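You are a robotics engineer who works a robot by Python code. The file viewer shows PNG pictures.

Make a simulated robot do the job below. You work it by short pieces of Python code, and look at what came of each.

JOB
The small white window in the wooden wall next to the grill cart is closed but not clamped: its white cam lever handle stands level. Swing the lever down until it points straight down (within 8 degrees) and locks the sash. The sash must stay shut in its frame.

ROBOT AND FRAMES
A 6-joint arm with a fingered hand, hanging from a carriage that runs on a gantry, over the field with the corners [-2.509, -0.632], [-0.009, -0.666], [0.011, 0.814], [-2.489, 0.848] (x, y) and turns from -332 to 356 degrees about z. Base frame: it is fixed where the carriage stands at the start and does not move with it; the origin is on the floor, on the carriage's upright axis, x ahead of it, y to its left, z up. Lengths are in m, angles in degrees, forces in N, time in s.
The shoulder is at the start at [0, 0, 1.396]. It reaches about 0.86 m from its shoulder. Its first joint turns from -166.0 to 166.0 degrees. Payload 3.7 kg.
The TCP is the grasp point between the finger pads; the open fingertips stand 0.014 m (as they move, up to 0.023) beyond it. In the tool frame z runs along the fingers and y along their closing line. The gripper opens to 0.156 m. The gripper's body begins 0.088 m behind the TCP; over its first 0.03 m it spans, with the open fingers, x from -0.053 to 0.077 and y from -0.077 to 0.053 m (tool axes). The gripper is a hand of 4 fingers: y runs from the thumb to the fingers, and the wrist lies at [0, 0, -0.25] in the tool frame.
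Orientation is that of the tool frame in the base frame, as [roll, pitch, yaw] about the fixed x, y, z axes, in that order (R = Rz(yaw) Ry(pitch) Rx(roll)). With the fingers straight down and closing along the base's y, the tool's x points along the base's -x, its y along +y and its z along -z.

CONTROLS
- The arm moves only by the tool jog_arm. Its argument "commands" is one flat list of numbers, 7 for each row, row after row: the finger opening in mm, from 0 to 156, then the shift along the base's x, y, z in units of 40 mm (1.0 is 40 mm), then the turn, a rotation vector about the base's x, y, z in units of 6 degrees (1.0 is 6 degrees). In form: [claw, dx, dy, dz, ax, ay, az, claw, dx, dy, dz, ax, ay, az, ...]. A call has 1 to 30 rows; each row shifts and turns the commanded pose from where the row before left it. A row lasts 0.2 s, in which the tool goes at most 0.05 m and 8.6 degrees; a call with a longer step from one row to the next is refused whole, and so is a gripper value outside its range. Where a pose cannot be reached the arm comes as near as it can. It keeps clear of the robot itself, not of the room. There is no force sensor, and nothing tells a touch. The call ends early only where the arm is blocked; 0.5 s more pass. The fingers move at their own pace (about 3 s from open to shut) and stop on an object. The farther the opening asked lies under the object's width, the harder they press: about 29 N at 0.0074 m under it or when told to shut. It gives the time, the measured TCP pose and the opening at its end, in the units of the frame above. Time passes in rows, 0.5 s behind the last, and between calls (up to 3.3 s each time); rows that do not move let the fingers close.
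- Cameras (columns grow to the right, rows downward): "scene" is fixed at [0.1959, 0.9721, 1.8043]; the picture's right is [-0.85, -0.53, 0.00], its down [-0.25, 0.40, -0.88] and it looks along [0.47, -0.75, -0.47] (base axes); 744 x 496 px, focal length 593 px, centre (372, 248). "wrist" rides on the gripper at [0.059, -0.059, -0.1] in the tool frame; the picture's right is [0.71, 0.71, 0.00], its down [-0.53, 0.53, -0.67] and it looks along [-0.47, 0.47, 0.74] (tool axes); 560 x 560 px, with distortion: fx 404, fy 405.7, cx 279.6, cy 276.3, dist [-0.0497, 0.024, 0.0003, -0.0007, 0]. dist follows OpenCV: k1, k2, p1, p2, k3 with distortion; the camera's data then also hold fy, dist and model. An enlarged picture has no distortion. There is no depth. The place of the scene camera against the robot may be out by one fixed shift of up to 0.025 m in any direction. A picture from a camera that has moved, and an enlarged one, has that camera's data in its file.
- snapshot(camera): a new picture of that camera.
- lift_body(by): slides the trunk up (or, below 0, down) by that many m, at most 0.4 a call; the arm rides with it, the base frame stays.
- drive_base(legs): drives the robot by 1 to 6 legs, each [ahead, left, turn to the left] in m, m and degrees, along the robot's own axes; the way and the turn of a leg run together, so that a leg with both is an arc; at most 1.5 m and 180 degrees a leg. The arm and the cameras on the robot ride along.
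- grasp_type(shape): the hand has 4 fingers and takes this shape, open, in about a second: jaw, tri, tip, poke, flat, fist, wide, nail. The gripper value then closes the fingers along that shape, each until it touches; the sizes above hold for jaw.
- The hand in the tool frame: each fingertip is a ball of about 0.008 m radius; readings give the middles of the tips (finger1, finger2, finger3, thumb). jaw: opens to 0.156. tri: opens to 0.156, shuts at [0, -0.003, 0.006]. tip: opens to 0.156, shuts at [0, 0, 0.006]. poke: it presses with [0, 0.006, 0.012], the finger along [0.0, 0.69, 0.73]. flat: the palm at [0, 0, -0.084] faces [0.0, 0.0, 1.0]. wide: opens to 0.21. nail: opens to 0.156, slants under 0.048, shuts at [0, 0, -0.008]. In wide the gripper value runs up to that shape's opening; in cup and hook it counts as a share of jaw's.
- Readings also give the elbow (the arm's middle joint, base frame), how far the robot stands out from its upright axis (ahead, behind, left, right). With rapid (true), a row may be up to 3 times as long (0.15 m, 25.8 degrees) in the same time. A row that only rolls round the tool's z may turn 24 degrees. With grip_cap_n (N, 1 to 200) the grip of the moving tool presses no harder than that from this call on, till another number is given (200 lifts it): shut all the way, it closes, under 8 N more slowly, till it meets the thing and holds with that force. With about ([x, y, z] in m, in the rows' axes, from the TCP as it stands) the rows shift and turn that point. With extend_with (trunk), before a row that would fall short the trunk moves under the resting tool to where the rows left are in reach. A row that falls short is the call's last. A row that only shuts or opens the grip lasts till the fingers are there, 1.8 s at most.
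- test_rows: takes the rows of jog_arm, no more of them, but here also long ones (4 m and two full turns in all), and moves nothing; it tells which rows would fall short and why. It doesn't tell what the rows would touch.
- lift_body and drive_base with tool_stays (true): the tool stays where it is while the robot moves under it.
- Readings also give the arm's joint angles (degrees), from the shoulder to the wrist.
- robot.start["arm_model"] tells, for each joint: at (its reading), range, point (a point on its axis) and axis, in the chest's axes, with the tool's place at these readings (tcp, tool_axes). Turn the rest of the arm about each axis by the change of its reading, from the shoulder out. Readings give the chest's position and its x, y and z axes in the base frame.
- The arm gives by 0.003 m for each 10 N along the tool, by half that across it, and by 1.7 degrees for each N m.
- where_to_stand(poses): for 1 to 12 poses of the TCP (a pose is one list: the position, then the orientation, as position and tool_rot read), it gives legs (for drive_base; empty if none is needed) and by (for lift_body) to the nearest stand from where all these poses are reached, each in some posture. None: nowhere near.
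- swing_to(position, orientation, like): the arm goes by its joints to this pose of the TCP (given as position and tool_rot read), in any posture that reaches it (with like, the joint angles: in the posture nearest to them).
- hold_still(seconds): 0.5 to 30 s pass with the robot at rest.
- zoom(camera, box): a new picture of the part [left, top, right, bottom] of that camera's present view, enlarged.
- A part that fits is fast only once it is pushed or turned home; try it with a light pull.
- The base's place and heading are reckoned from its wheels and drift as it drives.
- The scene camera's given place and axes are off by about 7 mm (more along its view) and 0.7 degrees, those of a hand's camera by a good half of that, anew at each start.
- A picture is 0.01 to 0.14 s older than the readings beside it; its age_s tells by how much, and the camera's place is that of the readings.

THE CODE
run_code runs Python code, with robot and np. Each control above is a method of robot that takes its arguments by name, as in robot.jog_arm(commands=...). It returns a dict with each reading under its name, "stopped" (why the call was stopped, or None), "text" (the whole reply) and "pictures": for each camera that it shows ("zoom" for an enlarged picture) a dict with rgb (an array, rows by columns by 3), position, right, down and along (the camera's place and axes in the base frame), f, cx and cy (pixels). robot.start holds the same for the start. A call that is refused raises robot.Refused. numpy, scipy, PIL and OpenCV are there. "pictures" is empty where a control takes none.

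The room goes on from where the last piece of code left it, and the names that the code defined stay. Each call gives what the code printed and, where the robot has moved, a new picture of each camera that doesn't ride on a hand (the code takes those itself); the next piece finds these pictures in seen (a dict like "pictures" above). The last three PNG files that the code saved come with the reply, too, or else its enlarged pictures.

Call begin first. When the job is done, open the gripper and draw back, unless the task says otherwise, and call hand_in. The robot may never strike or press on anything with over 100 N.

Request:
begin()

```text
The code runs in /workdir/runs/start0.
time_s: 0.0
position: [0.4455, 0.241, 0.9895]
tool_rot: [-180.0, 0.0, -180.0]
width: 0.1558
shape: jaw
fingertips: [[0.0867, -0.0005, 0.0058], [-0.0001, 0.086, 0.0053], [-0.0857, -0.0004, 0.0058], [-0.0002, -0.0864, 0.0063]]
joint angles: [-28.5, 41.1, 0.0, 72.7, -0.1, -113.8, -61.4]
elbow: [0.2164, 0.1199, 1.1652]
trunk travel left (down, up): [-0.543, 0.136]
robot x, y, heading: [-0.0007, -0.0036, 0.2]
stands out: [0.54, 0.094, 0.337, 0.094]
chest position: [-0.0, -0.0001, 1.3968]
chest axes: [[1.0, 0.0, 0.0], [0.0, 1.0, 0.0], [0.0, 0.0, 1.0]]
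at 0 s; pictures: scene
```

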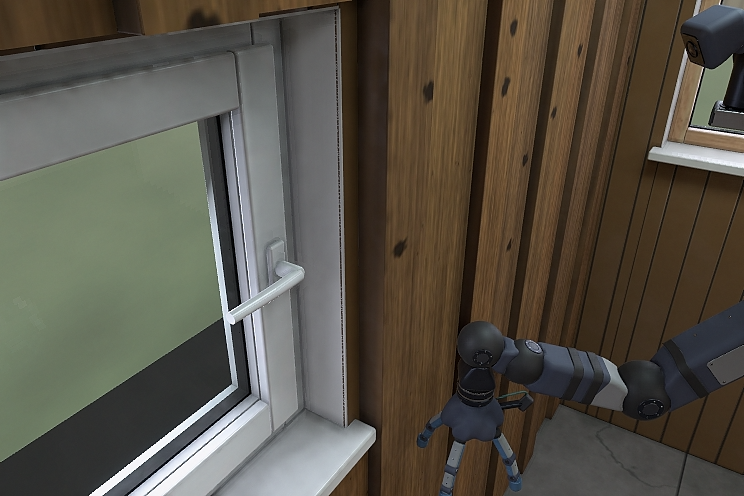

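```python
from PIL import Image
import json
print({k:v for k,v in robot.start.items() if k not in('pictures','text')})
for k,p in robot.start['pictures'].items():
    print(k,{a:b for a,b in p.items() if a!='rgb'})
r=robot.snapshot(camera='wrist')
p=r['pictures']['wrist']; print({a:b for a,b in p.items() if a!='rgb'})
Image.fromarray(p['rgb']).save('w0.png')
z=robot.zoom(camera='scene',box=[200,215,350,340])
p=z['pictures']['zoom']; print({a:b for a,b in p.items() if a!='rgb'}, p['rgb'].shape)
Image.fromarray(p['rgb']).save('z0.png')
z0=p
```

```text
{'stopped': None, 'time_s': 0.0, 'position': [0.4455, 0.241, 0.9895], 'tool_rot': [-180.0, 0.0, -180.0], 'width': 0.1558, 'shape': 'jaw', 'fingertips': [[0.0867, -0.0005, 0.0058], [-0.0001, 0.086, 0.0053], [-0.0857, -0.0004, 0.0058], [-0.0002, -0.0864, 0.0063]], 'joint angles': [-28.5, 41.1, 0.0, 72.7, -0.1, -113.8, -61.4], 'elbow': [0.2164, 0.1199, 1.1652], 'trunk travel left (down, up)': [-0.543, 0.136], 'robot x, y, heading': [-0.0007, -0.0036, 0.2], 'stands out': [0.54, 0.094, 0.337, 0.094], 'chest position': [-0.0, -0.0001, 1.3968], 'chest axes': [[1.0, 0.0, 0.0], [0.0, 1.0, 0.0], [0.0, 0.0, 1.0]], 'arm_model': {'at': [-28.54, 41.07, 0.0, 72.72, -0.09, -113.79, -61.37], 'range': [[-164.0, 164.0], [-66.0, 124.0], [0.0, 0.0], [2.0, 147.0], [-84.0, 84.0], [-115.0, 115.0], [-172.0, 172.0]], 'point': [[0.0, 0.0, 0.0984], [0.0, 0.0, 0.0], [0.0588, 0.032, -0.0767], [0.2192, 0.1192, -0.2328], [0.3863, 0.2101, -0.1873], [0.445, 0.2421, -0.1578], [0.4451, 0.2421, -0.2278]], 'axis': [[0.0, 0.0, -1.0], [0.4777, -0.8785, 0.0], [0.0, 0.0, 0.0], [0.4777, -0.8785, 0.0], [0.3544, 0.1927, -0.915], [0.479, -0.8778, 0.0006], [0.0003, -0.0006, -1.0]], 'slides': [False, False, False, False, False, False, False], 'tcp': [0.4451, 0.242, -0.4081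], 'tool_axes': [[-1.0, 0.0001, -0.0003], [0.0001, 1.0, -0.0006], [0.0003, -0.0006, -1.0]]}}
scene {'position': array([0.1959, 0.9721, 1.8043]), 'right': array([-0.8468, -0.5318,  0.    ]), 'down': array([-0.2491,  0.3967, -0.8835]), 'along': array([ 0.4699, -0.7482, -0.4684]), 'f': 593.3, 'cx': 372.0, 'cy': 248.0, 'age_s': 0.051}
wrist {'position': array([0.3864, 0.1821, 1.0878]), 'right': array([-7.068e-01,  7.074e-01, -5.000e-04]), 'down': array([0.526 , 0.526 , 0.6683]), 'along': array([ 0.473 ,  0.4721, -0.7439]), 'f': 404.0, 'cx': 279.6, 'cy': 276.3, 'fy': 405.7, 'dist': array([-0.0497,  0.024 ,  0.0003, -0.0007,  0.    ]), 'model': 'radial', 'age_s': 0.036}
{'position': array([0.3864, 0.1821, 1.0878]), 'right': array([-7.068e-01,  7.074e-01, -5.000e-04]), 'down': array([0.526 , 0.526 , 0.6683]), 'along': array([ 0.473 ,  0.4721, -0.7439]), 'f': 404.0, 'cx': 279.6, 'cy': 276.3, 'fy': 405.7, 'dist': array([-0.0497,  0.024 ,  0.0003, -0.0007,  0.    ]), 'model': 'radial', 'age_s': 0.036}
{'position': array([0.1959, 0.9721, 1.8043]), 'right': array([-0.8468, -0.5318,  0.    ]), 'down': array([-0.2491,  0.3967, -0.8835]), 'along': array([ 0.4699, -0.7482, -0.4684]), 'f': 2354.1, 'cx': 756.9, 'cy': 130.9, 'age_s': 0.051} (496, 744, 3)
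at 0 s; pictures: w0.png, z0.png
```

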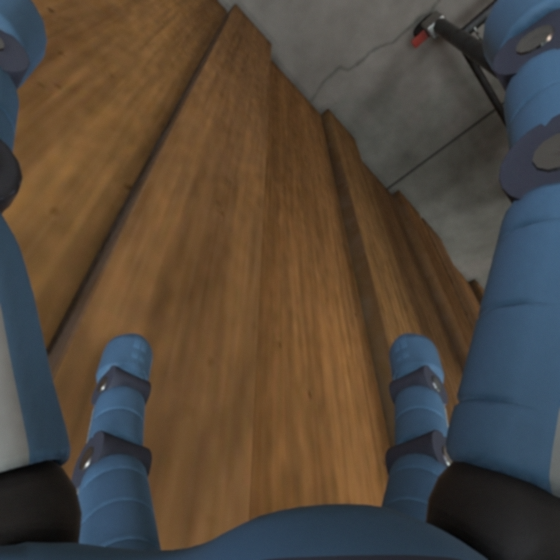

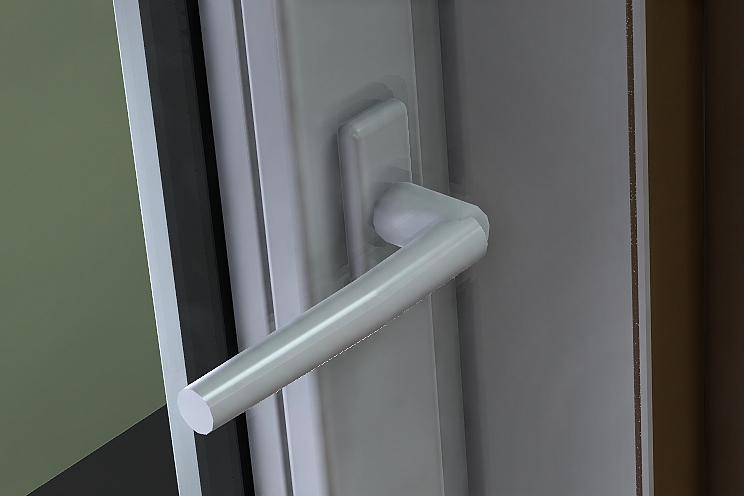

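```python
S=robot.start['pictures']['scene']
def ray(p,u,v):
    import cv2
    if 'dist' in p:
        K=np.array([[p['f'],0,p['cx']],[0,p['fy'],p['cy']],[0,0,1]])
        x,y=cv2.undistortPoints(np.array([[[u,v]]],float),K,np.array(p['dist']))[0,0]
    else:
        x,y=(u-p['cx'])/p['f'],(v-p['cy'])/p['f']
    d=p['along']+x*p['right']+y*p['down']
    return d/np.linalg.norm(d)
def hdir(p,a,b):
    n=np.cross(ray(p,*a),ray(p,*b)); d=np.cross(n,[0,0,1]); d/=np.linalg.norm(d); return d, np.degrees(np.arctan2(d[1],d[0]))
print(hdir(S,(0,180),(198,121)))
print(hdir(S,(90,496),(235,385)))
print(hdir(S,(0,97),(235,52)))
print(hdir(S,(318,496),(376,432)))
print(ray(S,285,270),ray(S,231,318))
print(robot.start['text'])
Image.fromarray(S['rgb']).resize((1488,992),Image.LANCZOS).save('s0.png')
```

```text
(array([ 0.03510322,  0.99938369, -0.        ]), np.float64(87.98832035641293))
(array([ 0.03251437,  0.99947127, -0.        ]), np.float64(88.13673520604156))
(array([ 0.0617883 ,  0.99808928, -0.        ]), np.float64(86.45753456817128))
(array([ 0.03552588,  0.99936876, -0.        ]), np.float64(87.96408873674895))
[ 0.57825618 -0.64813358 -0.4955226 ] [ 0.6202914  -0.55577971 -0.55348667]
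time_s: 0.0
position: [0.4455, 0.241, 0.9895]
tool_rot: [-180.0, 0.0, -180.0]
width: 0.1558
shape: jaw
fingertips: [[0.0867, -0.0005, 0.0058], [-0.0001, 0.086, 0.0053], [-0.0857, -0.0004, 0.0058], [-0.0002, -0.0864, 0.0063]]
joint angles: [-28.5, 41.1, 0.0, 72.7, -0.1, -113.8, -61.4]
elbow: [0.2164, 0.1199, 1.1652]
trunk travel left (down, up): [-0.543, 0.136]
robot x, y, heading: [-0.0007, -0.0036, 0.2]
stands out: [0.54, 0.094, 0.337, 0.094]
chest position: [-0.0, -0.0001, 1.3968]
chest axes: [[1.0, 0.0, 0.0], [0.0, 1.0, 0.0], [0.0, 0.0, 1.0]]
at 0 s; pictures: s0.png
```

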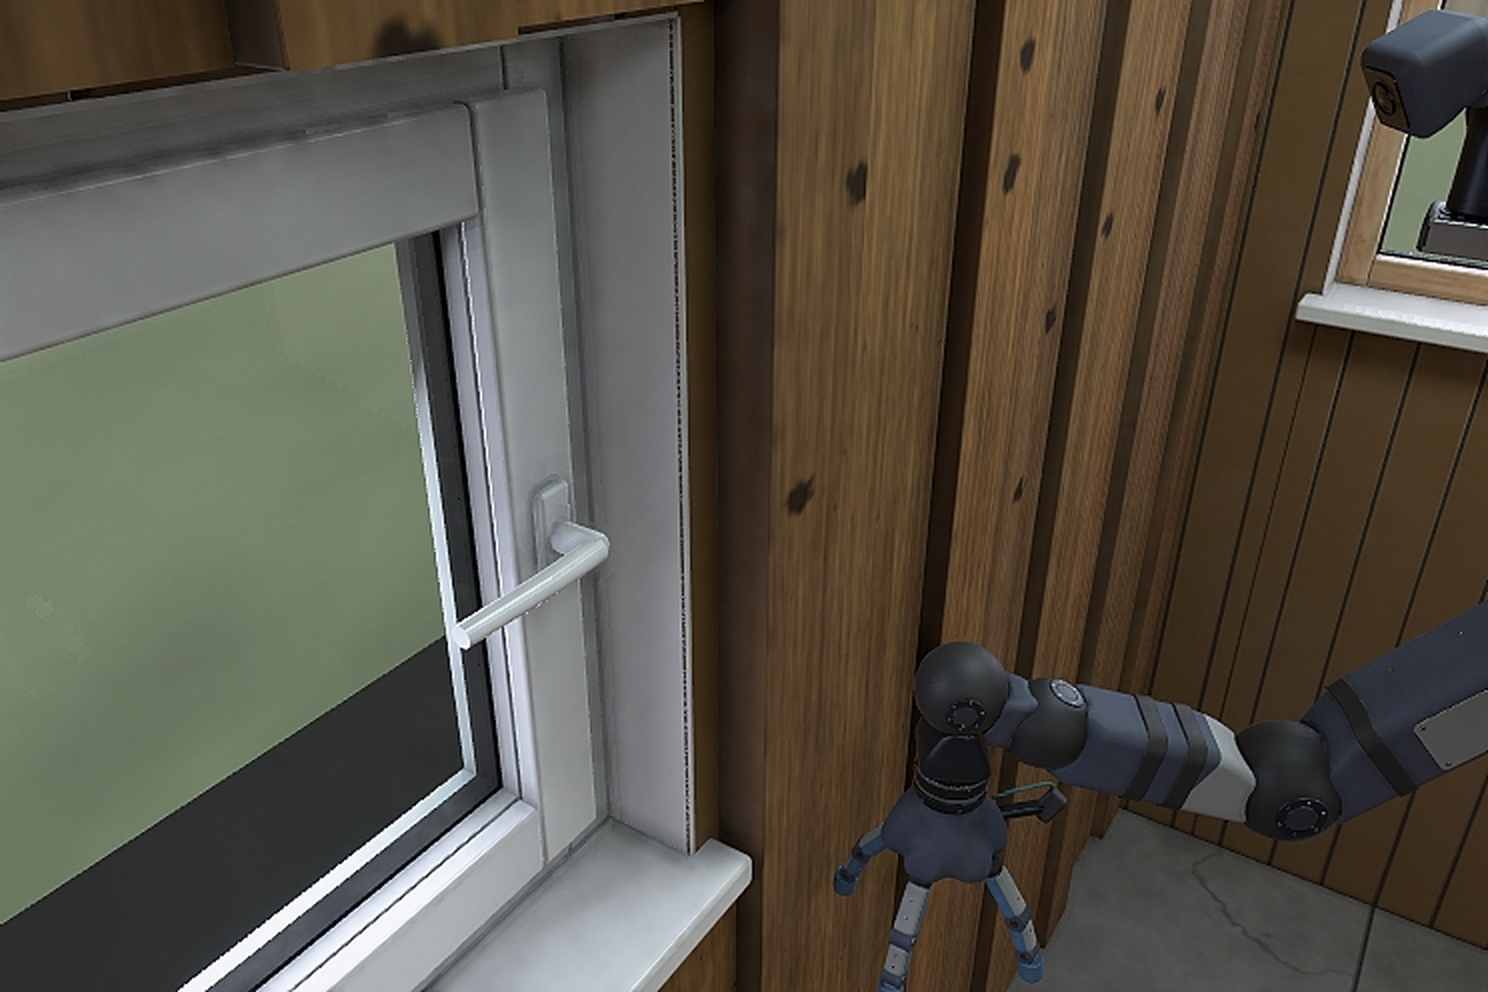

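```python
from scipy.spatial.transform import Rotation as Rot
state={}
def upd(r,show=True):
    state.update({k:v for k,v in r.items() if k not in('pictures','text')})
    if show: print({k:r.get(k) for k in ('stopped','position','tool_rot','width','joint angles','robot x, y, heading','elbow')})
    return r
def Rm(rpy): return Rot.from_euler('xyz',rpy,degrees=True).as_matrix()
def rpy(R): return Rot.from_matrix(R).as_euler('xyz',degrees=True).tolist()
def rows_to(p,R=None,claw=None,step=0.03,astep=6,p0=None,R0=None):
    p0=np.array(state['position']) if p0 is None else p0
    R0=Rm(state['tool_rot']) if R0 is None else R0
    R=R0 if R is None else R
    claw=state.get('claw',156) if claw is None else claw
    d=np.array(p)-p0; rv=np.degrees(Rot.from_matrix(R@R0.T).as_rotvec())
    n=max(1,int(np.ceil(max(np.linalg.norm(d)/step,np.linalg.norm(rv)/astep))))
    return [[claw,*(d/n/0.04),*(rv/n/6)]]*n
def flat(rows): return [float(x) for r in rows for x in r]
def go(p,R=None,claw=None,step=0.03,astep=6,**kw):
    rows=rows_to(p,R,claw,step,astep)
    state['claw']=rows[0][0]
    for i in range(0,len(rows),30):
        r=upd(robot.jog_arm(commands=flat(rows[i:i+30]),**kw))
        if r['stopped']: print(r['text']); break
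    return r
def snap(name,cam='wrist'):
    p=robot.snapshot(camera=cam)['pictures'][cam]; Image.fromarray(p['rgb']).save(name+'.png'); return p
def zoom(name,cam,box):
    p=robot.zoom(camera=cam,box=[float(b) for b in box])['pictures']['zoom']; Image.fromarray(p['rgb']).save(name+'.png'); return p
upd(robot.start)
upd(robot.lift_body(by=0.12))
upd(robot.drive_base(legs=[[-0.25,0,0]]))
w1=snap('w1')
```

```text
{'stopped': None, 'position': [0.4455, 0.241, 0.9895], 'tool_rot': [-180.0, 0.0, -180.0], 'width': 0.1558, 'joint angles': [-28.5, 41.1, 0.0, 72.7, -0.1, -113.8, -61.4], 'robot x, y, heading': [-0.0007, -0.0036, 0.2], 'elbow': [0.2164, 0.1199, 1.1652]}
{'stopped': None, 'position': [0.4447, 0.2413, 1.1079], 'tool_rot': [-179.9, 0.0, -180.0], 'width': 0.1558, 'joint angles': [-28.5, 41.1, 0.0, 72.7, -0.1, -113.9, -61.4], 'robot x, y, heading': [-0.0007, -0.0036, 0.2], 'elbow': [0.2211, 0.1193, 1.2833]}
{'stopped': None, 'position': [0.1953, 0.2418, 1.1077], 'tool_rot': [-180.0, 0.0, -179.9], 'width': 0.1558, 'joint angles': [-28.5, 41.1, 0.0, 72.9, -0.1, -113.9, -61.4], 'robot x, y, heading': [-0.2491, 0.0012, 0.3], 'elbow': [-0.0312, 0.1168, 1.2831]}
at 4 s; pictures: scene, w1.png
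```

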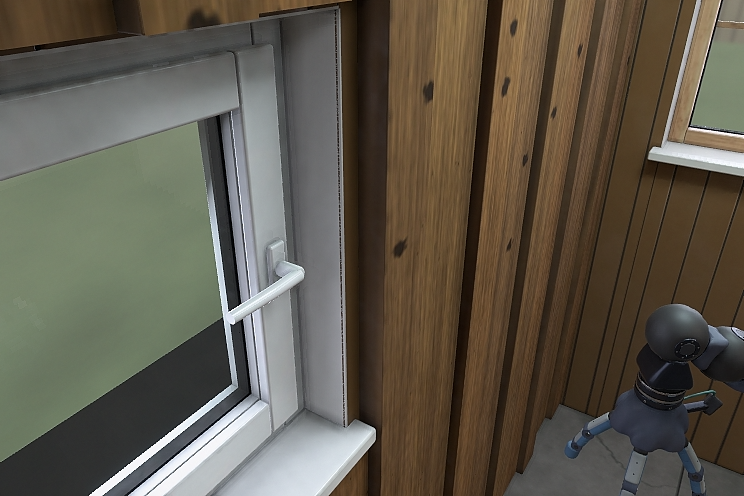

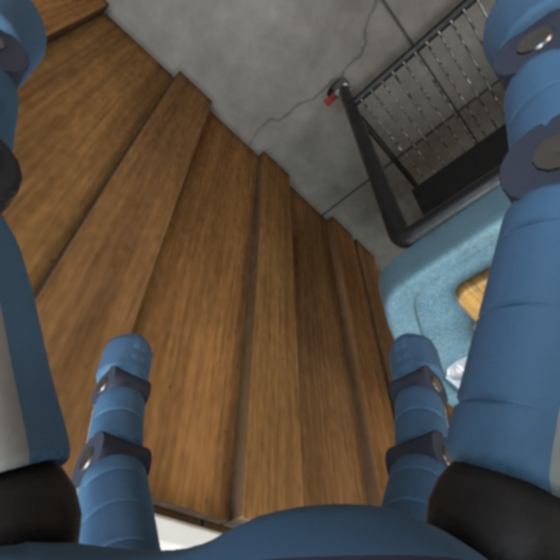

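```python
R1=np.array([[0,0,-1],[0,1,0],[1,0,0]],float).T
print(np.linalg.det(R1))
rows=rows_to([0.33,0.28,1.32],R1)
print(len(rows)); print(robot.test_rows(commands=flat(rows))['text'])
```

```text
1.0
16
would fall short: row 9, 10, 11, 12, 13, 14, 15, 16 (row 9: joint 4 at its end (1 is at the shoulder); short by 0.016 m and 6.0 degrees; another posture of the arm reaches the last pose; with extend_with the robot looks for a place from which the rows are in reach)
fingertips at the last pose, as now bent (base frame): [[0.336, 0.281, 1.235], [0.336, 0.367, 1.321], [0.336, 0.281, 1.407], [0.336, 0.195, 1.321]]
at 4 s; pictures: scene
```

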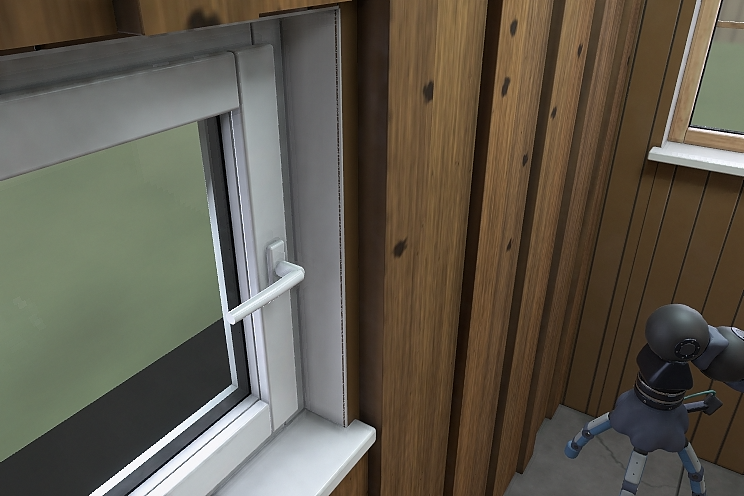

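```python
AM=robot.start['arm_model']
from scipy.optimize import least_squares
def fk(q):
    T=np.eye(4); pts=[]
    for i in range(7):
        a=np.array(AM['axis'][i]); p=np.array(AM['point'][i])
        pts.append((T@np.r_[p,1])[:3])
        if np.linalg.norm(a)<.5: continue
        R=Rot.from_rotvec(a/np.linalg.norm(a)*np.radians(q[i]-AM['at'][i])).as_matrix()
        M=np.eye(4); M[:3,:3]=R; M[:3,3]=p-R@p
        T=T@M
    return (T@np.r_[AM['tcp'],1])[:3], T[:3,:3]@np.array(AM['tool_axes']).T, pts
idx=[0,1,3,4,5,6]
lo=np.array([AM['range'][i][0] for i in idx]); hi=np.array([AM['range'][i][1] for i in idx])
def ik(p,R,q0):
    def f(x):
        q=np.zeros(7); q[idx]=x; pp,RR,_=fk(q)
        return np.r_[pp-p,0.3*Rot.from_matrix(RR@R.T).as_rotvec()]
    s=least_squares(f,np.clip(np.array(q0)[idx],lo+.01,hi-.01),bounds=(lo,hi),x_scale=50)
    q=np.zeros(7); q[idx]=s.x; return q,np.linalg.norm(s.fun)
print(state['chest position'],state['chest axes'])
print(fk(state['joint angles'])[0]+state['chest position'])
for p in ([0.58,0.28,-0.2],[0.7,0.28,-0.2],[0.7,0.0,-0.1],[0.75,0.2,-0.1],[0.75,0.0,-0.05],[0.8,0.0,0.05]):
    q,e=ik(np.array(p),R1,[-20,30,0,100,0,-60,0]); print(p,q.round(0),round(e,4), np.round(fk(q)[2][3],2))
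```

```text
[-0.2481, 0.0005, 1.5169] [[1.0, 0.0014, 0.0], [-0.0014, 1.0, 0.0], [0.0, 0.0, 1.0]]
[0.19741946 0.2423188  1.10987287]
[0.58, 0.28, -0.2] [ -48.   30.    0.   87.   51.  -18. -111.] 0.0 [ 0.13  0.15 -0.28]
[0.7, 0.28, -0.2] [-37.  48.   0.  51.  37.  -7. -95.] 0.0 [ 0.22  0.16 -0.2 ]
[0.7, 0.0, -0.1] [ -0.  36.   0.  96.  -0. -42. -90.] 0.0 [ 0.23  0.   -0.25]
[0.75, 0.2, -0.1] [ -25.   52.    0.   63.   28.  -23. -102.] 0.0 [ 0.26  0.12 -0.18]
[0.75, 0.0, -0.05] [ -0.  48.   0.  83.  -0. -41. -90.] 0.0 [ 0.28  0.   -0.2 ]
[0.8, 0.0, 0.05] [ -0.  67.   0.  64.  -0. -41. -90.] 0.0 [ 0.33  0.   -0.1 ]
at 4 s; pictures: none, as the robot has not moved
```

```python
def hit(p,uv,ax,val):
    d=ray(p,*uv); return p['position']+d*(val-p['position'][ax])/d[ax]
for uv in [(180,72),(211,103),(262,153),(289,175),(333,218),(107,5)]:
    print(uv,hit(w1,uv,2,0).round(3))
rows=rows_to([0.36,0.0,1.36],R1)
print(len(rows)); print(robot.test_rows(commands=flat(rows))['text'])
```

```text
(180, 72) [0.563 0.214 0.   ]
(211, 103) [0.569 0.329 0.   ]
(262, 153) [0.576 0.541 0.   ]
(289, 175) [0.569 0.657 0.   ]
(333, 218) [0.575 0.889 0.   ]
(107, 5) [ 0.563 -0.014  0.   ]
16
would fall short: row 11, 12, 13, 14, 15, 16 (row 11: joint 4 at its end (1 is at the shoulder); short by 0.006 m and 2.0 degrees; another posture of the arm reaches the last pose; with extend_with the robot looks for a place from which the rows are in reach)
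fingertips at the last pose, as now bent (base frame): [[0.367, 0.001, 1.275], [0.367, 0.087, 1.361], [0.367, 0.001, 1.447], [0.367, -0.085, 1.361]]
at 4 s; pictures: scene
```

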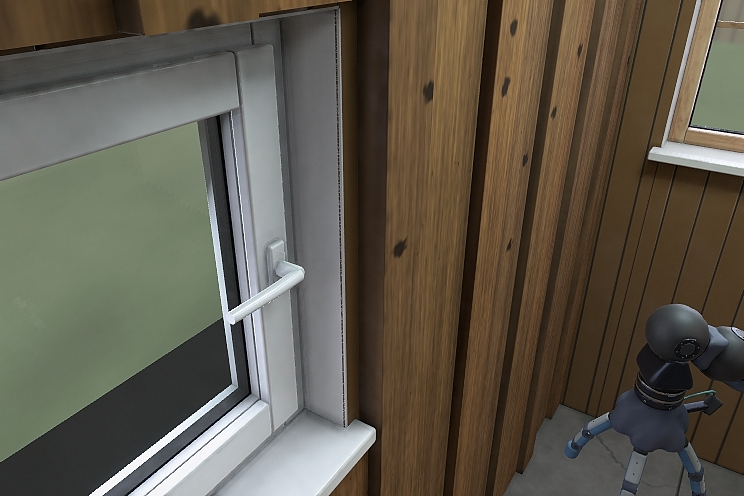

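```python
def sim(rows,verbose=True,every=1):
    p=np.array(state['position']); R=Rm(state['tool_rot']); q=np.array(state['joint angles'])
    C=np.array(state['chest axes']).T; c=np.array(state['chest position'])
    for i,r in enumerate(rows):
        p=p+np.array(r[1:4])*.04; R=Rot.from_rotvec(np.radians(np.array(r[4:7])*6)).as_matrix()@R
        q,e=ik(C.T@(p-c),C.T@R,q)
        if verbose and (i%every==0 or i==len(rows)-1): print(i+1,p.round(3),q.round(0),round(e,4))
    return q
sim(rows,every=2)
R0=Rm(state['tool_rot'])
pa=np.array([0.25,0.0,1.11])
ra=rows_to(pa); rb=rows_to([0.42,0,1.38],R1,p0=pa,R0=R0)
sim(ra+rb,every=2)
print(len(ra+rb),robot.test_rows(commands=flat(ra+rb))['text'])
```

```text
1 [0.206 0.227 1.123] [ -27.   38.    0.   82.   -6. -115.  -58.] 0.0
3 [0.226 0.196 1.155] [ -23.   34.    0.   95.  -16. -114.  -53.] 0.0
5 [0.247 0.166 1.187] [ -19.   31.    0.  105.  -25. -111.  -49.] 0.0
7 [0.267 0.136 1.218] [ -14.   29.    0.  113.  -35. -106.  -44.] 0.0
9 [0.288 0.106 1.25 ] [ -8.  28.   0. 117. -51. -98. -34.] 0.0
11 [0.309 0.076 1.281] [ -0.  32.   0. 120. -84. -90.  -6.] 0.0053
13 [0.329 0.045 1.313] [  6.  33.   0. 125. -84. -83.  -8.] 0.0347
15 [0.35  0.015 1.344] [ -3.  18.   0. 117.   6. -51. -94.] 0.0
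16 [ 0.36 -0.    1.36] [  0.  18.   0. 115.  -0. -43. -90.] 0.0
1 [0.201 0.215 1.108] [ -25.   39.    0.   76.    0. -115.  -65.] 0.0007
3 [0.214 0.161 1.108] [ -19.   38.    0.   77.    0. -115.  -71.] 0.0074
5 [0.226 0.107 1.109] [ -13.   38.    0.   78.    0. -115.  -77.] 0.0098
7 [0.238 0.054 1.109] [  -6.   38.    0.   77.    0. -115.  -84.] 0.0081
9 [0.25 0.   1.11] [   0.   40.    0.   75.    0. -115.  -90.] 0.002
11 [0.271 0.    1.144] [   0.   37.    0.   88.    0. -113.  -90.] 0.0
13 [0.292 0.    1.178] [   0.   35.    0.   97.    0. -109.  -90.] 0.0
15 [0.314 0.    1.211] [   0.   33.    0.  103.    0. -103.  -90.] 0.0
17 [0.335 0.    1.245] [  0.  31.   0. 108.   0. -94. -90.] 0.0
19 [0.356 0.    1.279] [ -0.  29.   0. 110.   2. -83. -92.] 0.0
21 [0.377 0.    1.313] [  0.  28.   0. 110.  -1. -71. -90.] 0.0
23 [0.399 0.    1.346] [  0.  28.   0. 107.  -0. -56. -90.] 0.0
25 [0.42 0.   1.38] [  0.  28.   0. 102.  -0. -40. -90.] 0.0
25 would fall short: row 2, 4, 5, 19, 20, 21, 22, 23, 24, 25 (row 2: joint 5 at its end (1 is at the shoulder); short by 0.019 m and 0.0 degrees; another posture of the arm reaches the last pose; with extend_with the robot looks for a place from which the rows are in reach)
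fingertips at the last pose, as now bent (base frame): [[0.426, 0.0, 1.295], [0.427, 0.086, 1.381], [0.427, 0.0, 1.467], [0.426, -0.086, 1.381]]
at 4 s; pictures: scene
```

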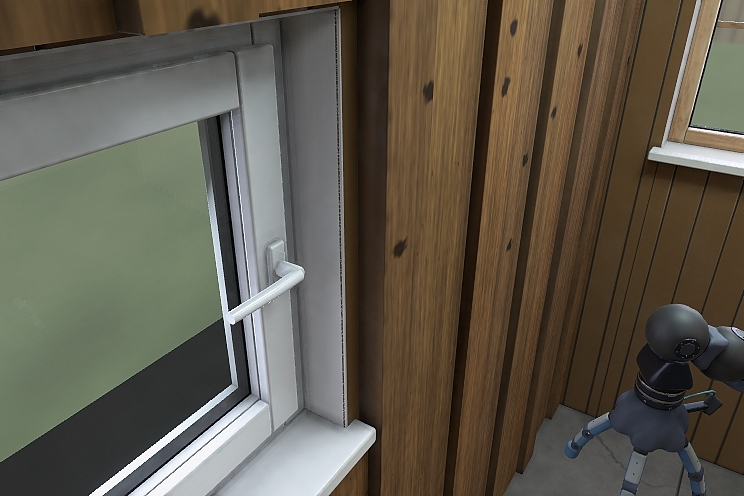

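```python
upd(robot.drive_base(legs=[[-0.12,0,0]]))
c=np.array(state['chest position'])
tgt=np.array([0.32,0.0,1.40])
qt,e=ik(tgt-c,R1,[0,28,0,102,0,-40,-90]); print(qt,e)
q0=np.array(state['joint angles'])
mx=0
for s in np.linspace(0,1,11):
    p=fk(q0+(qt-q0)*s)[0]+c; mx=max(mx,p[0]); print(p.round(3))
if mx<0.4:
    upd(robot.swing_to(position=tgt.tolist(),orientation=rpy(R1),like=qt.tolist()))
    w2=snap('w2')
```

```text
{'stopped': None, 'position': [0.0761, 0.243, 1.1086], 'tool_rot': [-179.9, 0.0, -179.7], 'width': 0.1558, 'joint angles': [-28.5, 41.1, 0.0, 72.9, -0.1, -113.9, -61.4], 'robot x, y, heading': [-0.368, -0.0021, 0.3], 'elbow': [-0.1508, 0.1216, 1.2823]}
[-8.75689414e-02  3.33056549e+01  0.00000000e+00  9.79857345e+01
  1.09376630e-01 -4.12899851e+01 -9.00695921e+01] 2.1188462302051914e-14
[0.077 0.241 1.108]
[0.118 0.233 1.116]
[0.159 0.222 1.129]
[0.198 0.205 1.149]
[0.233 0.185 1.174]
[0.264 0.161 1.203]
[0.289 0.133 1.237]
[0.308 0.102 1.275]
[0.32  0.069 1.315]
[0.324 0.035 1.357]
[ 0.32 -0.    1.4 ]
solution.py:74: UserWarning: Gimbal lock detected. Setting third angle to zero since it is not possible to uniquely determine all angles.
{'stopped': None, 'position': [0.3208, -0.0004, 1.4006], 'tool_rot': [-164.7, 89.9, -164.8], 'width': 0.1558, 'joint angles': [0.1, 33.3, 0.0, 98.1, 0.1, -41.6, -90.1], 'robot x, y, heading': [-0.3685, -0.0021, 0.3], 'elbow': [-0.1542, -0.0009, 1.2514]}
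at 8 s; pictures: scene, w2.png
```

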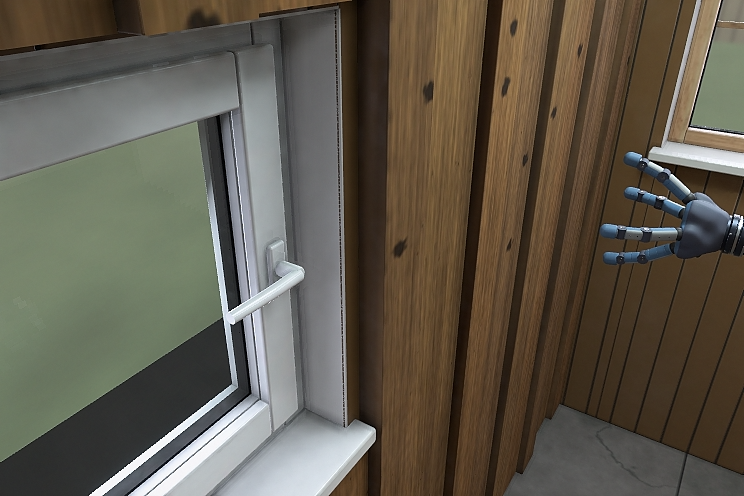

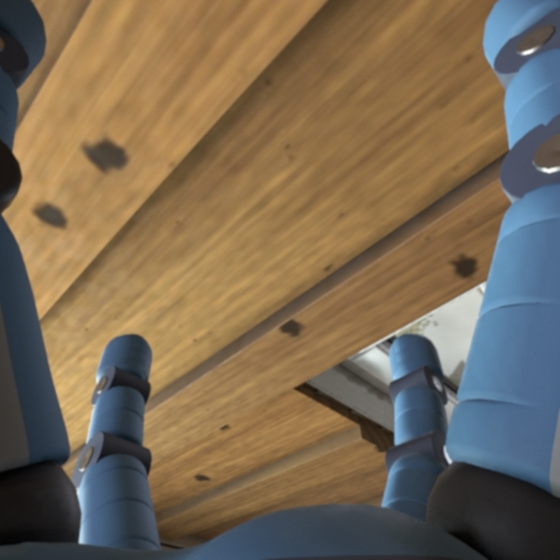

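```python
import warnings; warnings.filterwarnings('ignore')
def Rx(a): return Rot.from_euler('x',a,degrees=True).as_matrix()
def Ry(a): return Rot.from_euler('y',a,degrees=True).as_matrix()
def Rz(a): return Rot.from_euler('z',a,degrees=True).as_matrix()
go([0.32,0,1.40],Rx(-75)@R1,astep=8)
w3=snap('w3')
```

```text
{'stopped': None, 'position': [0.318, -0.0006, 1.3991], 'tool_rot': [-89.9, 14.9, -90.1], 'width': 0.1558, 'joint angles': [0.1, 33.0, 0.0, 98.5, 0.1, -41.5, -165.1], 'robot x, y, heading': [-0.3685, -0.0021, 0.3], 'elbow': [-0.1553, 0.0004, 1.2513]}
at 10 s; pictures: scene, w3.png
```

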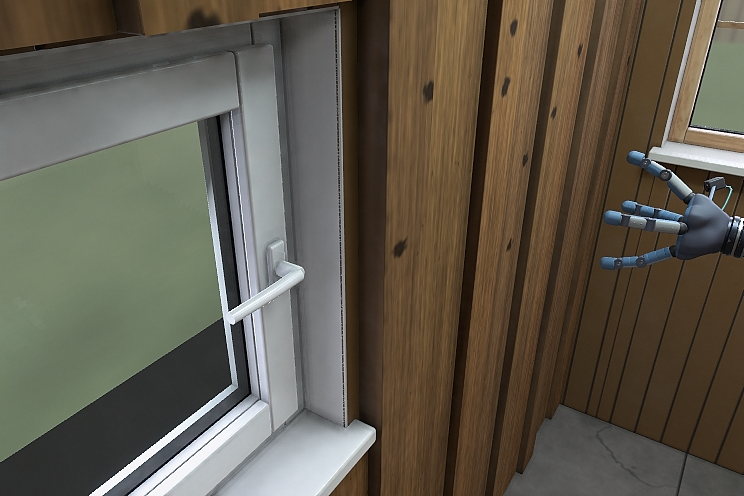

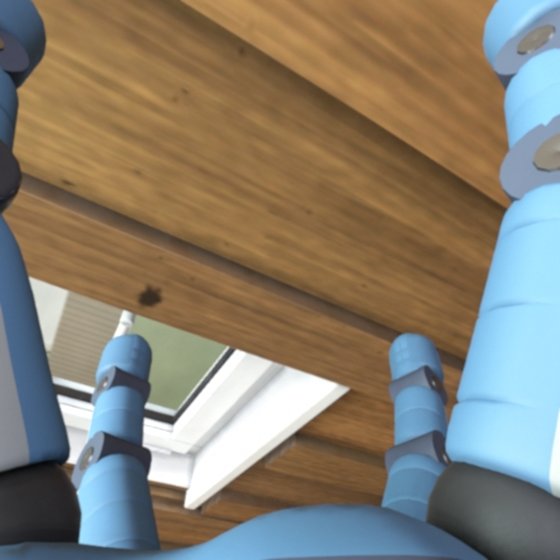

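```python
R2=Rz(45)@Rx(-45)@R1
rows=rows_to([0.27,0.15,1.42],R2); sim(rows,every=2); t=robot.test_rows(commands=flat(rows))['text']; print(t)
if 'would fall short' not in t:
    go([0.27,0.15,1.42],R2); w4=snap('w4')
```

```text
1 [0.313 0.016 1.401] [   2.   33.    0.  100.  -10.  -44. -155.] 0.0
3 [0.302 0.05  1.406] [   7.   35.    0.  100.  -31.  -44. -133.] 0.0
5 [0.291 0.083 1.411] [  10.   39.    0.   98.  -47.  -39. -116.] 0.0
7 [0.281 0.117 1.415] [  12.   42.    0.   93.  -57.  -31. -105.] 0.0
9 [0.27 0.15 1.42] [ 12.  45.   0.  86. -63. -21. -99.] 0.0
every row is in reach
fingertips at the last pose, as now bent (base frame): [[0.319, 0.112, 1.359], [0.232, 0.197, 1.359], [0.232, 0.197, 1.481], [0.319, 0.112, 1.48]]
{'stopped': None, 'position': [0.2718, 0.1498, 1.4191], 'tool_rot': [-90.3, 44.9, -44.9], 'width': 0.1558, 'joint angles': [11.7, 45.2, 0.0, 85.0, -63.6, -20.9, -99.8], 'robot x, y, heading': [-0.3685, -0.0021, 0.3], 'elbow': [-0.1074, -0.0539, 1.3029]}
at 13 s; pictures: scene, w4.png
```

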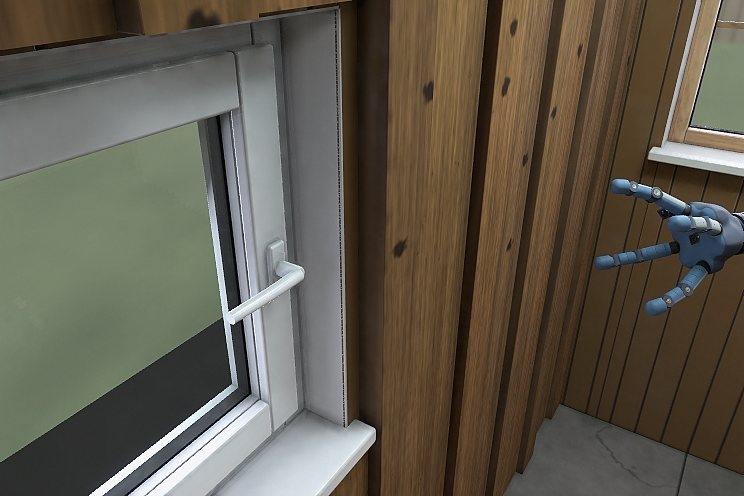

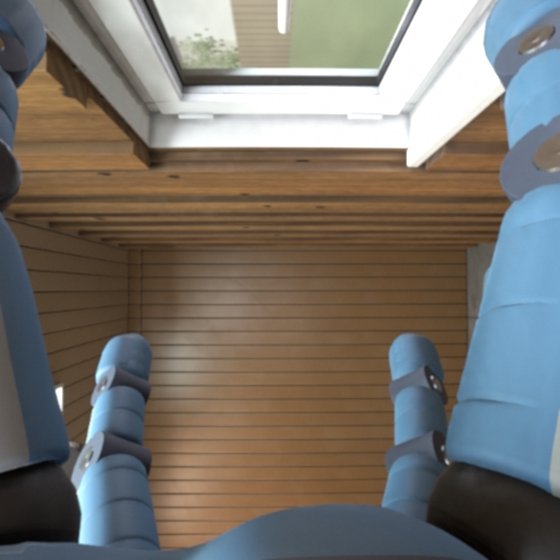

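```python
go([0.32,0,1.42],R1)
upd(robot.drive_base(legs=[[0,0.40,0]]))
w5=snap('w5')
```

```text
{'stopped': None, 'position': [0.319, -0.0005, 1.423], 'tool_rot': [67.5, 89.6, 67.5], 'width': 0.1558, 'joint angles': [0.0, 35.2, 0.0, 99.6, 0.5, -44.7, -89.9], 'robot x, y, heading': [-0.3685, -0.0021, 0.3], 'elbow': [-0.1439, -0.0012, 1.2574]}
{'stopped': "stopped in leg 1: the robot was blocked (the scanner: something stands in the base's way); the commanded pose is now the measured one", 'position': [0.3182, 0.3153, 1.4209], 'tool_rot': [66.8, 89.6, 66.7], 'width': 0.1558, 'joint angles': [0.0, 35.1, 0.0, 99.8, 0.5, -44.7, -90.0], 'robot x, y, heading': [-0.3689, 0.3153, 0.5], 'elbow': [-0.1418, 0.3147, 1.2564]}
at 23 s; pictures: scene, w5.png
```

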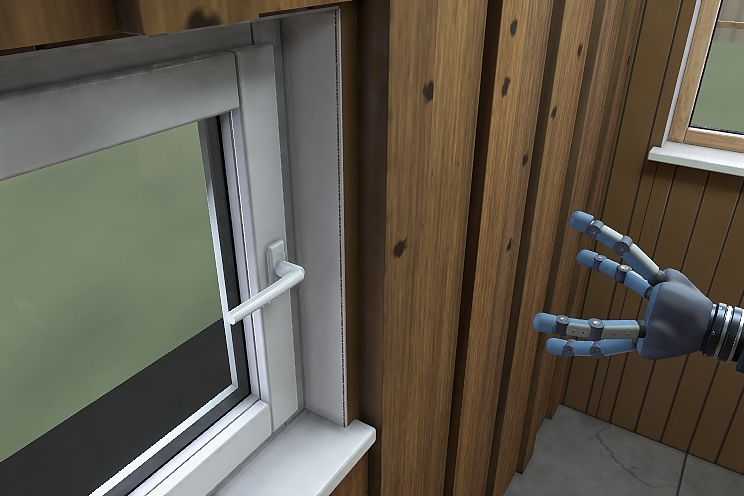

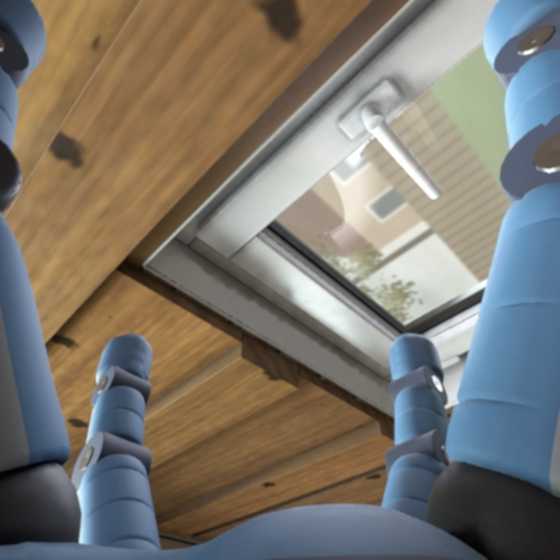

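```python
print(state)
za=zoom('za','wrist',[320,60,470,210])
zs=zoom('zs','scene',[205,230,335,330])
print({a:b for a,b in za.items() if a!='rgb'},za['rgb'].shape)
def tri(obs):
    A=np.zeros((3,3)); b=np.zeros(3)
    for p,uv in obs:
        d=ray(p,*uv); M=np.eye(3)-np.outer(d,d); A+=M; b+=M@p['position']
    x=np.linalg.solve(A,b)
    return x,[round(float(np.linalg.norm(np.cross(ray(p,*uv),x-p['position']))),4) for p,uv in obs]
print(tri([(S,(231,318)),(w5,(437,195))]))
print(tri([(S,(298,272)),(w5,(374,124))]))
```

```text
{'stopped': "stopped in leg 1: the robot was blocked (the scanner: something stands in the base's way); the commanded pose is now the measured one", 'time_s': 22.6, 'position': [0.3182, 0.3153, 1.4209], 'tool_rot': [66.8, 89.6, 66.7], 'width': 0.1558, 'shape': 'jaw', 'fingertips': [[0.0867, -0.0005, 0.0058], [-0.0001, 0.086, 0.0053], [-0.0857, -0.0004, 0.0058], [-0.0002, -0.0864, 0.0063]], 'joint angles': [0.0, 35.1, 0.0, 99.8, 0.5, -44.7, -90.0], 'elbow': [-0.1418, 0.3147, 1.2564], 'trunk travel left (down, up)': [-0.662, 0.017], 'robot x, y, heading': [-0.3689, 0.3153, 0.5], 'stands out': [0.703, 0.094, 0.094, 0.097], 'chest position': [-0.3694, 0.3163, 1.5146], 'chest axes': [[1.0, 0.004, 0.0], [-0.004, 1.0, 0.0], [0.0, 0.0, 1.0]], 'arm_model': {'at': [-28.54, 41.07, 0.0, 72.72, -0.09, -113.79, -61.37], 'range': [[-164.0, 164.0], [-66.0, 124.0], [0.0, 0.0], [2.0, 147.0], [-84.0, 84.0], [-115.0, 115.0], [-172.0, 172.0]], 'point': [[0.0, 0.0, 0.0984], [0.0, 0.0, 0.0], [0.0588, 0.032, -0.0767], [0.2192, 0.1192, -0.2328], [0.3863, 0.2101, -0.1873], [0.445, 0.2421, -0.1578], [0.4451, 0.2421, -0.2278]], 'axis': [[0.0, 0.0, -1.0], [0.4777, -0.8785, 0.0], [0.0, 0.0, 0.0], [0.4777, -0.8785, 0.0], [0.3544, 0.1927, -0.915], [0.479, -0.8778, 0.0006], [0.0003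, -0.0006, -1.0]], 'slides': [False, False, False, False, False, False, False], 'tcp': [0.4451, 0.242, -0.4081], 'tool_axes': [[-1.0, 0.0001, -0.0003], [0.0001, 1.0, -0.0006], [0.0003, -0.0006, -1.0]]}, 'claw': 156, "joints allow a turn about the tool's z of": [260.0, -80.0], 'stopped in leg 1': "the robot was blocked (the scanner: something stands in the base's way); the commanded pose is now the measured one"}
{'position': array([0.2175, 0.2577, 1.3619]), 'right': array([ 0.0034,  0.7123, -0.7019]), 'down': array([-0.6677,  0.5242,  0.5286]), 'along': array([0.7444, 0.4668, 0.4773]), 'f': 1468.0, 'cx': -147.1, 'cy': 799.6, 'age_s': 0.018} (560, 560, 3)
(array([0.64445872, 0.56971632, 1.40605398]), [0.0019, 0.0019])
(array([0.64303242, 0.44484052, 1.40761939]), [0.0021, 0.0021])
at 23 s; pictures: za.png, zs.png
```

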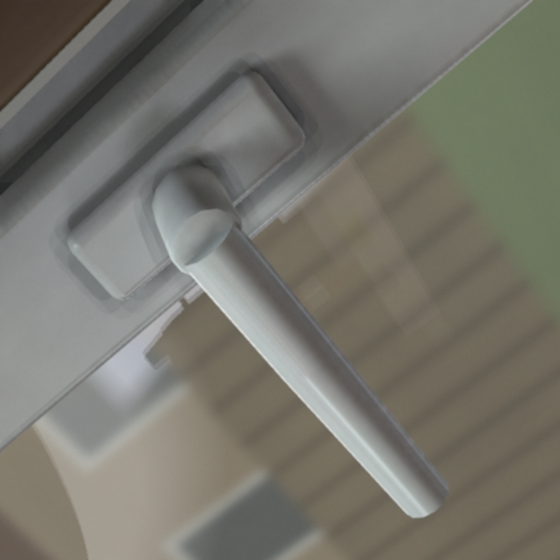

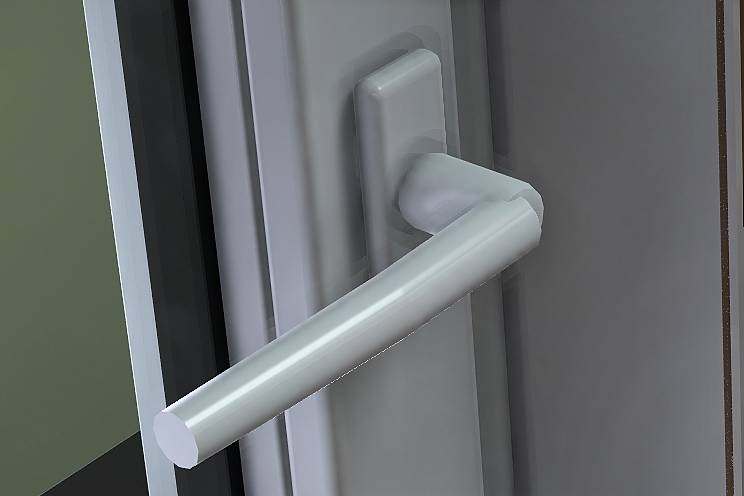

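```python
print('cart wheel',hit(w1,(340,85),2,0.03))
b=hit(w1,(343,92),2,0.06); print('leg top',hit(w1,(400,240),1,b[1]), 'table corner',hit(w1,(385,275),2,0.85))
print('rack edge',hit(w1,(475,0),2,0.15),hit(w1,(357,97),2,0.15))
# reveal top corner, sash top corner, glass corner
print('reveal top front corner',tri([(S,(339,7)),(w5,(145,265))]))
print('sash top corner',tri([(S,(272,45)),(w5,(196,238))]))
print('rose top',tri([(zs,(432,52)),(za,(70,240))]))
print('rose top l',tri([(zs,(372,88)),(za,(120,298))]))
print('tip',tri([(zs,(175,439)),(za,(430,503))]))
print('knee',tri([(zs,(525,220)),(za,(203,235))]))
for uv in [(345,427),(376,432),(357,421),(305,408),(359,300),(385,300),(470,300)]:
    print(uv,hit(S,uv,0,0.60).round(3),hit(S,uv,1,0.375).round(3))
```

```text
cart wheel [0.26590326 0.5472112  0.03      ]
leg top [0.26327838 0.55784063 0.7348243 ] table corner [0.27466427 0.49773441 0.85      ]
rack edge [-0.0761515   0.58097313  0.15      ] [0.24054887 0.56293315 0.15      ]
reveal top front corner (array([0.6188599 , 0.3702425 , 1.72932977]), [0.0001, 0.0001])
sash top corner (array([0.68368086, 0.41439323, 1.69003584]), [0.0027, 0.0027])
rose top (array([0.67879419, 0.43085371, 1.43928793]), [0.0024, 0.0024])
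rose top l (array([0.67804751, 0.4565135 , 1.43989328]), [0.0024, 0.0024])
tip (array([0.64494149, 0.5703835 , 1.40601708]), [0.0023, 0.0023])
knee (array([0.63998712, 0.44271569, 1.40461969]), [0.0027, 0.0027])
(345, 427) [0.6   0.408 1.119] [0.624 0.375 1.078]
(376, 432) [0.6   0.315 1.029] [0.563 0.375 1.099]
(357, 421) [0.6   0.375 1.104] [0.6   0.375 1.104]
(305, 408) [0.6   0.501 1.231] [0.708 0.375 1.078]
(359, 300) [0.6   0.364 1.332] [0.593 0.375 1.34 ]
(385, 300) [0.6   0.29  1.291] [0.55  0.375 1.355]
(470, 300) [ 0.6   -0.079  1.089] [0.426 0.375 1.398]
at 23 s; pictures: none, as the robot has not moved
```

```python
RT=Rx(225)@R1   # camera on top
print(RT@np.array([.059,-.059,-.1]))
for bx,bz in [(-0.08,1.515),(-0.08,1.45),(-0.11,1.515)]:
    c=np.array([bx,0.305,bz]); print('base',c)
    q=np.array([-20,40,0,90,30,-30,120.])
    for p,R in [([0.45,0.53,1.41],RT),([0.52,0.53,1.41],RT),([0.65,0.53,1.407],RT),([0.65,0.505,1.346],Rx(-45)@RT),([0.65,0.444,1.32],Rx(-90)@RT),([0.5,0.444,1.32],Rx(-90)@RT)]:
        q,e=ik(np.array(p)-c,R,q); print('  ',p,q.round(0),round(e,4),(fk(q)[2][3]+c).round(2))
```

```text
[-1.00000000e-01 -3.13094108e-18  8.34386002e-02]
base [-0.08   0.305  1.515]
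   [0.45, 0.53, 1.41] [-49.  31.   0. 117.  65. -33.  85.] 0.0 [0.05 0.46 1.24]
   [0.52, 0.53, 1.41] [-41.  35.   0. 102.  52. -34. 100.] 0.0 [0.09 0.45 1.26]
   [0.65, 0.53, 1.407] [-29.  51.   0.  65.  32. -23. 122.] 0.0 [0.17 0.44 1.33]
   [0.65, 0.505, 1.346] [-26.  45.   0.  64.  28. -16.  82.] 0.0 [0.16 0.42 1.3 ]
   [0.65, 0.444, 1.32] [-19.  39.   0.  69.  20. -17.  39.] 0.0 [0.15 0.38 1.27]
   [0.5, 0.444, 1.32] [-30.  17.   0. 109.  35. -31.  25.] 0.0 [0.03 0.37 1.2 ]
base [-0.08   0.305  1.45 ]
   [0.45, 0.53, 1.41] [-50.  42.   0. 120.  75. -37.  68.] 0.0 [0.08 0.5  1.22]
   [0.52, 0.53, 1.41] [-41.  44.   0. 104.  60. -40.  87.] 0.0 [0.12 0.48 1.23]
   [0.65, 0.53, 1.407] [-30.  56.   0.  69.  35. -30. 116.] 0.0 [0.18 0.45 1.29]
   [0.65, 0.505, 1.346] [-27.  49.   0.  70.  30. -26.  76.] 0.0 [0.17 0.43 1.25]
   [0.65, 0.444, 1.32] [-19.  42.   0.  77.  22. -28.  34.] 0.0 [0.16 0.39 1.22]
   [0.5, 0.444, 1.32] [-31.  24.   0. 116.  43. -41.  14.] 0.0 [0.07 0.39 1.15]
base [-0.11   0.305  1.515]
   [0.45, 0.53, 1.41] [-45.  32.   0. 111.  59. -34.  91.] 0.0 [0.04 0.46 1.25]
   [0.52, 0.53, 1.41] [-38.  38.   0.  95.  46. -33. 105.] 0.0 [0.08 0.45 1.27]
   [0.65, 0.53, 1.407] [-27.  56.   0.  53.  29. -17. 126.] 0.0 [0.16 0.44 1.36]
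   [0.65, 0.505, 1.346] [-25.  51.   0.  50.  25. -10.  85.] 0.0 [0.15 0.42 1.33]
   [0.65, 0.444, 1.32] [-18.  45.   0.  57.  18. -12.  41.] 0.0 [0.14 0.39 1.3 ]
   [0.5, 0.444, 1.32] [-27.  20.   0. 103.  31. -29.  29.] 0.0 [0.03 0.37 1.21]
at 23 s; pictures: none, as the robot has not moved
```

```python
P=[0.32,0.315,1.42]
go(P,Rx(110)@R1,astep=8); go(P,RT,astep=8)
upd(robot.drive_base(legs=[[0.08,-0.02,0]]))
go([0.42,0.50,1.38],RT)
w6=snap('w6')
```

```text
{'stopped': None, 'position': [0.3187, 0.3166, 1.4208], 'tool_rot': [89.8, -20.1, 90.0], 'width': 0.1558, 'joint angles': [-0.1, 35.1, 0.0, 99.4, 0.7, -44.3, 19.6], 'robot x, y, heading': [-0.3689, 0.3153, 0.5], 'elbow': [-0.1418, 0.3147, 1.2564]}
{'stopped': None, 'position': [0.3206, 0.3155, 1.4176], 'tool_rot': [-89.6, -44.8, -90.3], 'width': 0.1558, 'joint angles': [0.4, 35.2, 0.0, 98.9, -0.3, -43.8, 135.4], 'robot x, y, heading': [-0.3689, 0.3153, 0.5], 'elbow': [-0.1427, 0.3158, 1.259]}
{'stopped': None, 'position': [0.3978, 0.2947, 1.419], 'tool_rot': [-89.8, -45.1, -90.3], 'width': 0.1558, 'joint angles': [0.4, 35.1, 0.0, 98.9, -0.3, -43.8, 135.2], 'robot x, y, heading': [-0.289, 0.295, -0.0], 'elbow': [-0.0656, 0.2947, 1.2579]}
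{'stopped': None, 'position': [0.4218, 0.5011, 1.3787], 'tool_rot': [-89.8, -45.1, -90.3], 'width': 0.1558, 'joint angles': [-28.1, 43.7, 0.0, 73.2, 31.0, -23.2, 121.6], 'robot x, y, heading': [-0.2886, 0.2949, -0.0], 'elbow': [-0.0624, 0.4174, 1.2926]}
at 33 s; pictures: scene, w6.png
```

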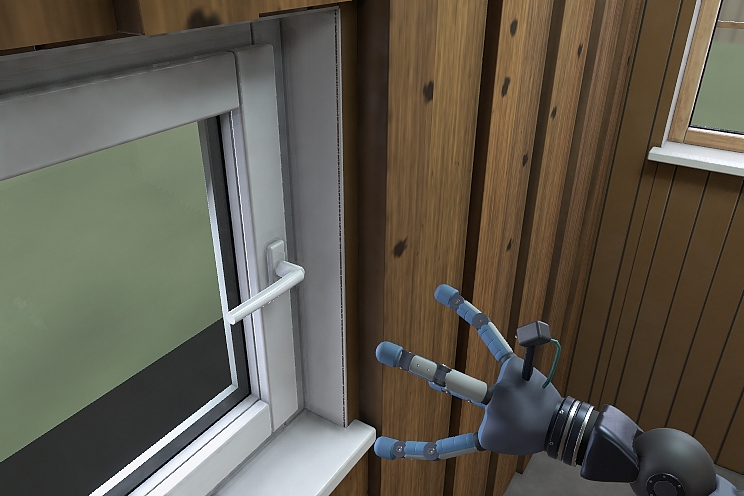

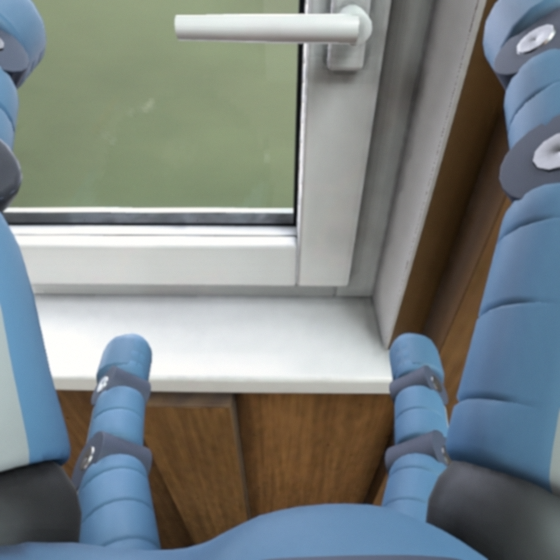

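```python
go([0.50,0.49,1.45],RT)
upd(robot.drive_base(legs=[[0.205,0,0]],tool_stays=True))
w7=snap('w7')
```

```text
{'stopped': None, 'position': [0.4996, 0.4886, 1.4494], 'tool_rot': [-89.8, -44.5, -89.7], 'width': 0.1558, 'joint angles': [-22.3, 62.3, 0.0, 48.8, 23.5, -19.4, 127.2], 'robot x, y, heading': [-0.2886, 0.2949, -0.0], 'elbow': [0.0011, 0.4151, 1.3899]}
{'stopped': None, 'position': [0.497, 0.4889, 1.4494], 'tool_rot': [-89.8, -44.5, -89.7], 'width': 0.1558, 'joint angles': [-38.8, 37.2, 0.0, 112.6, 57.6, -42.5, 88.6], 'robot x, y, heading': [-0.0872, 0.2989, -0.1], 'elbow': [0.093, 0.4439, 1.267]}
at 39 s; pictures: scene, w7.png
```

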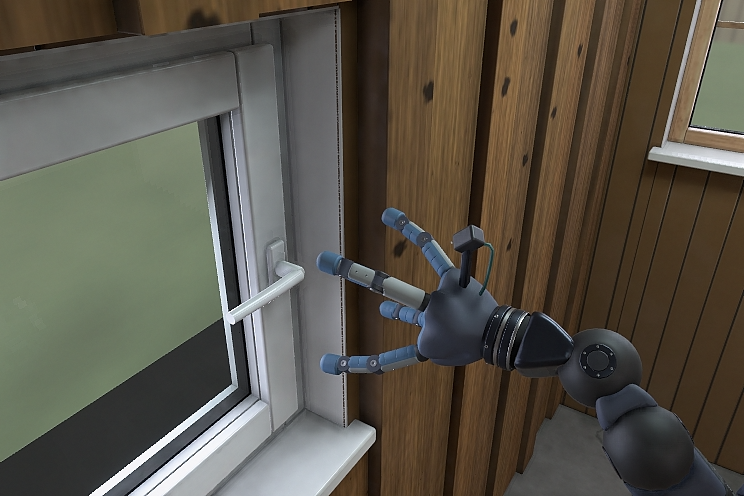

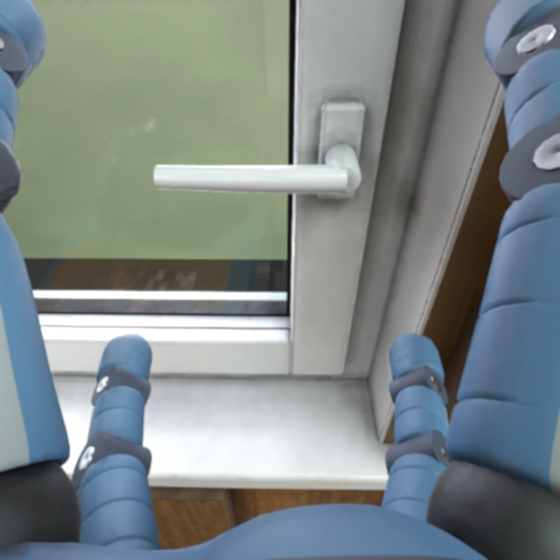

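```python
def proj(p,X):
    d=np.array(X)-p['position']; z=d@p['along']; x=d@p['right']/z; y=d@p['down']/z
    if 'dist' in p:
        k1,k2,p1,p2,k3=p['dist']; r2=x*x+y*y; s=1+k1*r2+k2*r2*r2
        x,y=x*s+2*p1*x*y+p2*(r2+2*x*x), y*s+p1*(r2+2*y*y)+2*p2*x*y
        return np.array([p['cx']+p['f']*x,p['cy']+p['fy']*y])
    return np.array([p['cx']+p['f']*x,p['cy']+p['f']*y])
views={}
def look(name,X=(0.65,0.50,1.407),half=135):
    w=robot.snapshot(camera='wrist')['pictures']['wrist']
    u,v=proj(w,X); u=np.clip(u,half,560-half); v=np.clip(v,half,560-half)
    z=zoom(name,'wrist',[u-half,v-half,u+half,v+half])
    Image.fromarray(z['rgb']).resize((1120,1120),Image.BICUBIC).save(name+'.png')
    views[name]=dict(w=w,z=z,p=np.array(state['position']),R=Rm(state['tool_rot']))
    return z
look('v1')
go([0.52,0.54,1.407],Rx(-90)@RT,astep=8); look('v2')
go([0.52,0.49,1.37],Rx(-180)@RT,astep=8); look('v3')
```

```text
{'stopped': None, 'position': [0.5199, 0.5408, 1.4067], 'tool_rot': [89.7, -45.1, 90.3], 'width': 0.1558, 'joint angles': [-41.7, 37.0, 0.0, 96.9, 51.0, -31.1, 12.5], 'robot x, y, heading': [-0.0873, 0.2989, -0.1], 'elbow': [0.0854, 0.4526, 1.2669]}
{'stopped': None, 'position': [0.5203, 0.4914, 1.3697], 'tool_rot': [89.7, 45.1, 89.9], 'width': 0.1558, 'joint angles': [-35.4, 29.0, 0.0, 101.7, 43.2, -31.9, -71.7], 'robot x, y, heading': [-0.0873, 0.2989, -0.1], 'elbow': [0.0691, 0.4094, 1.2343]}
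at 45 s; pictures: scene, v1.png, v2.png, v3.png
```

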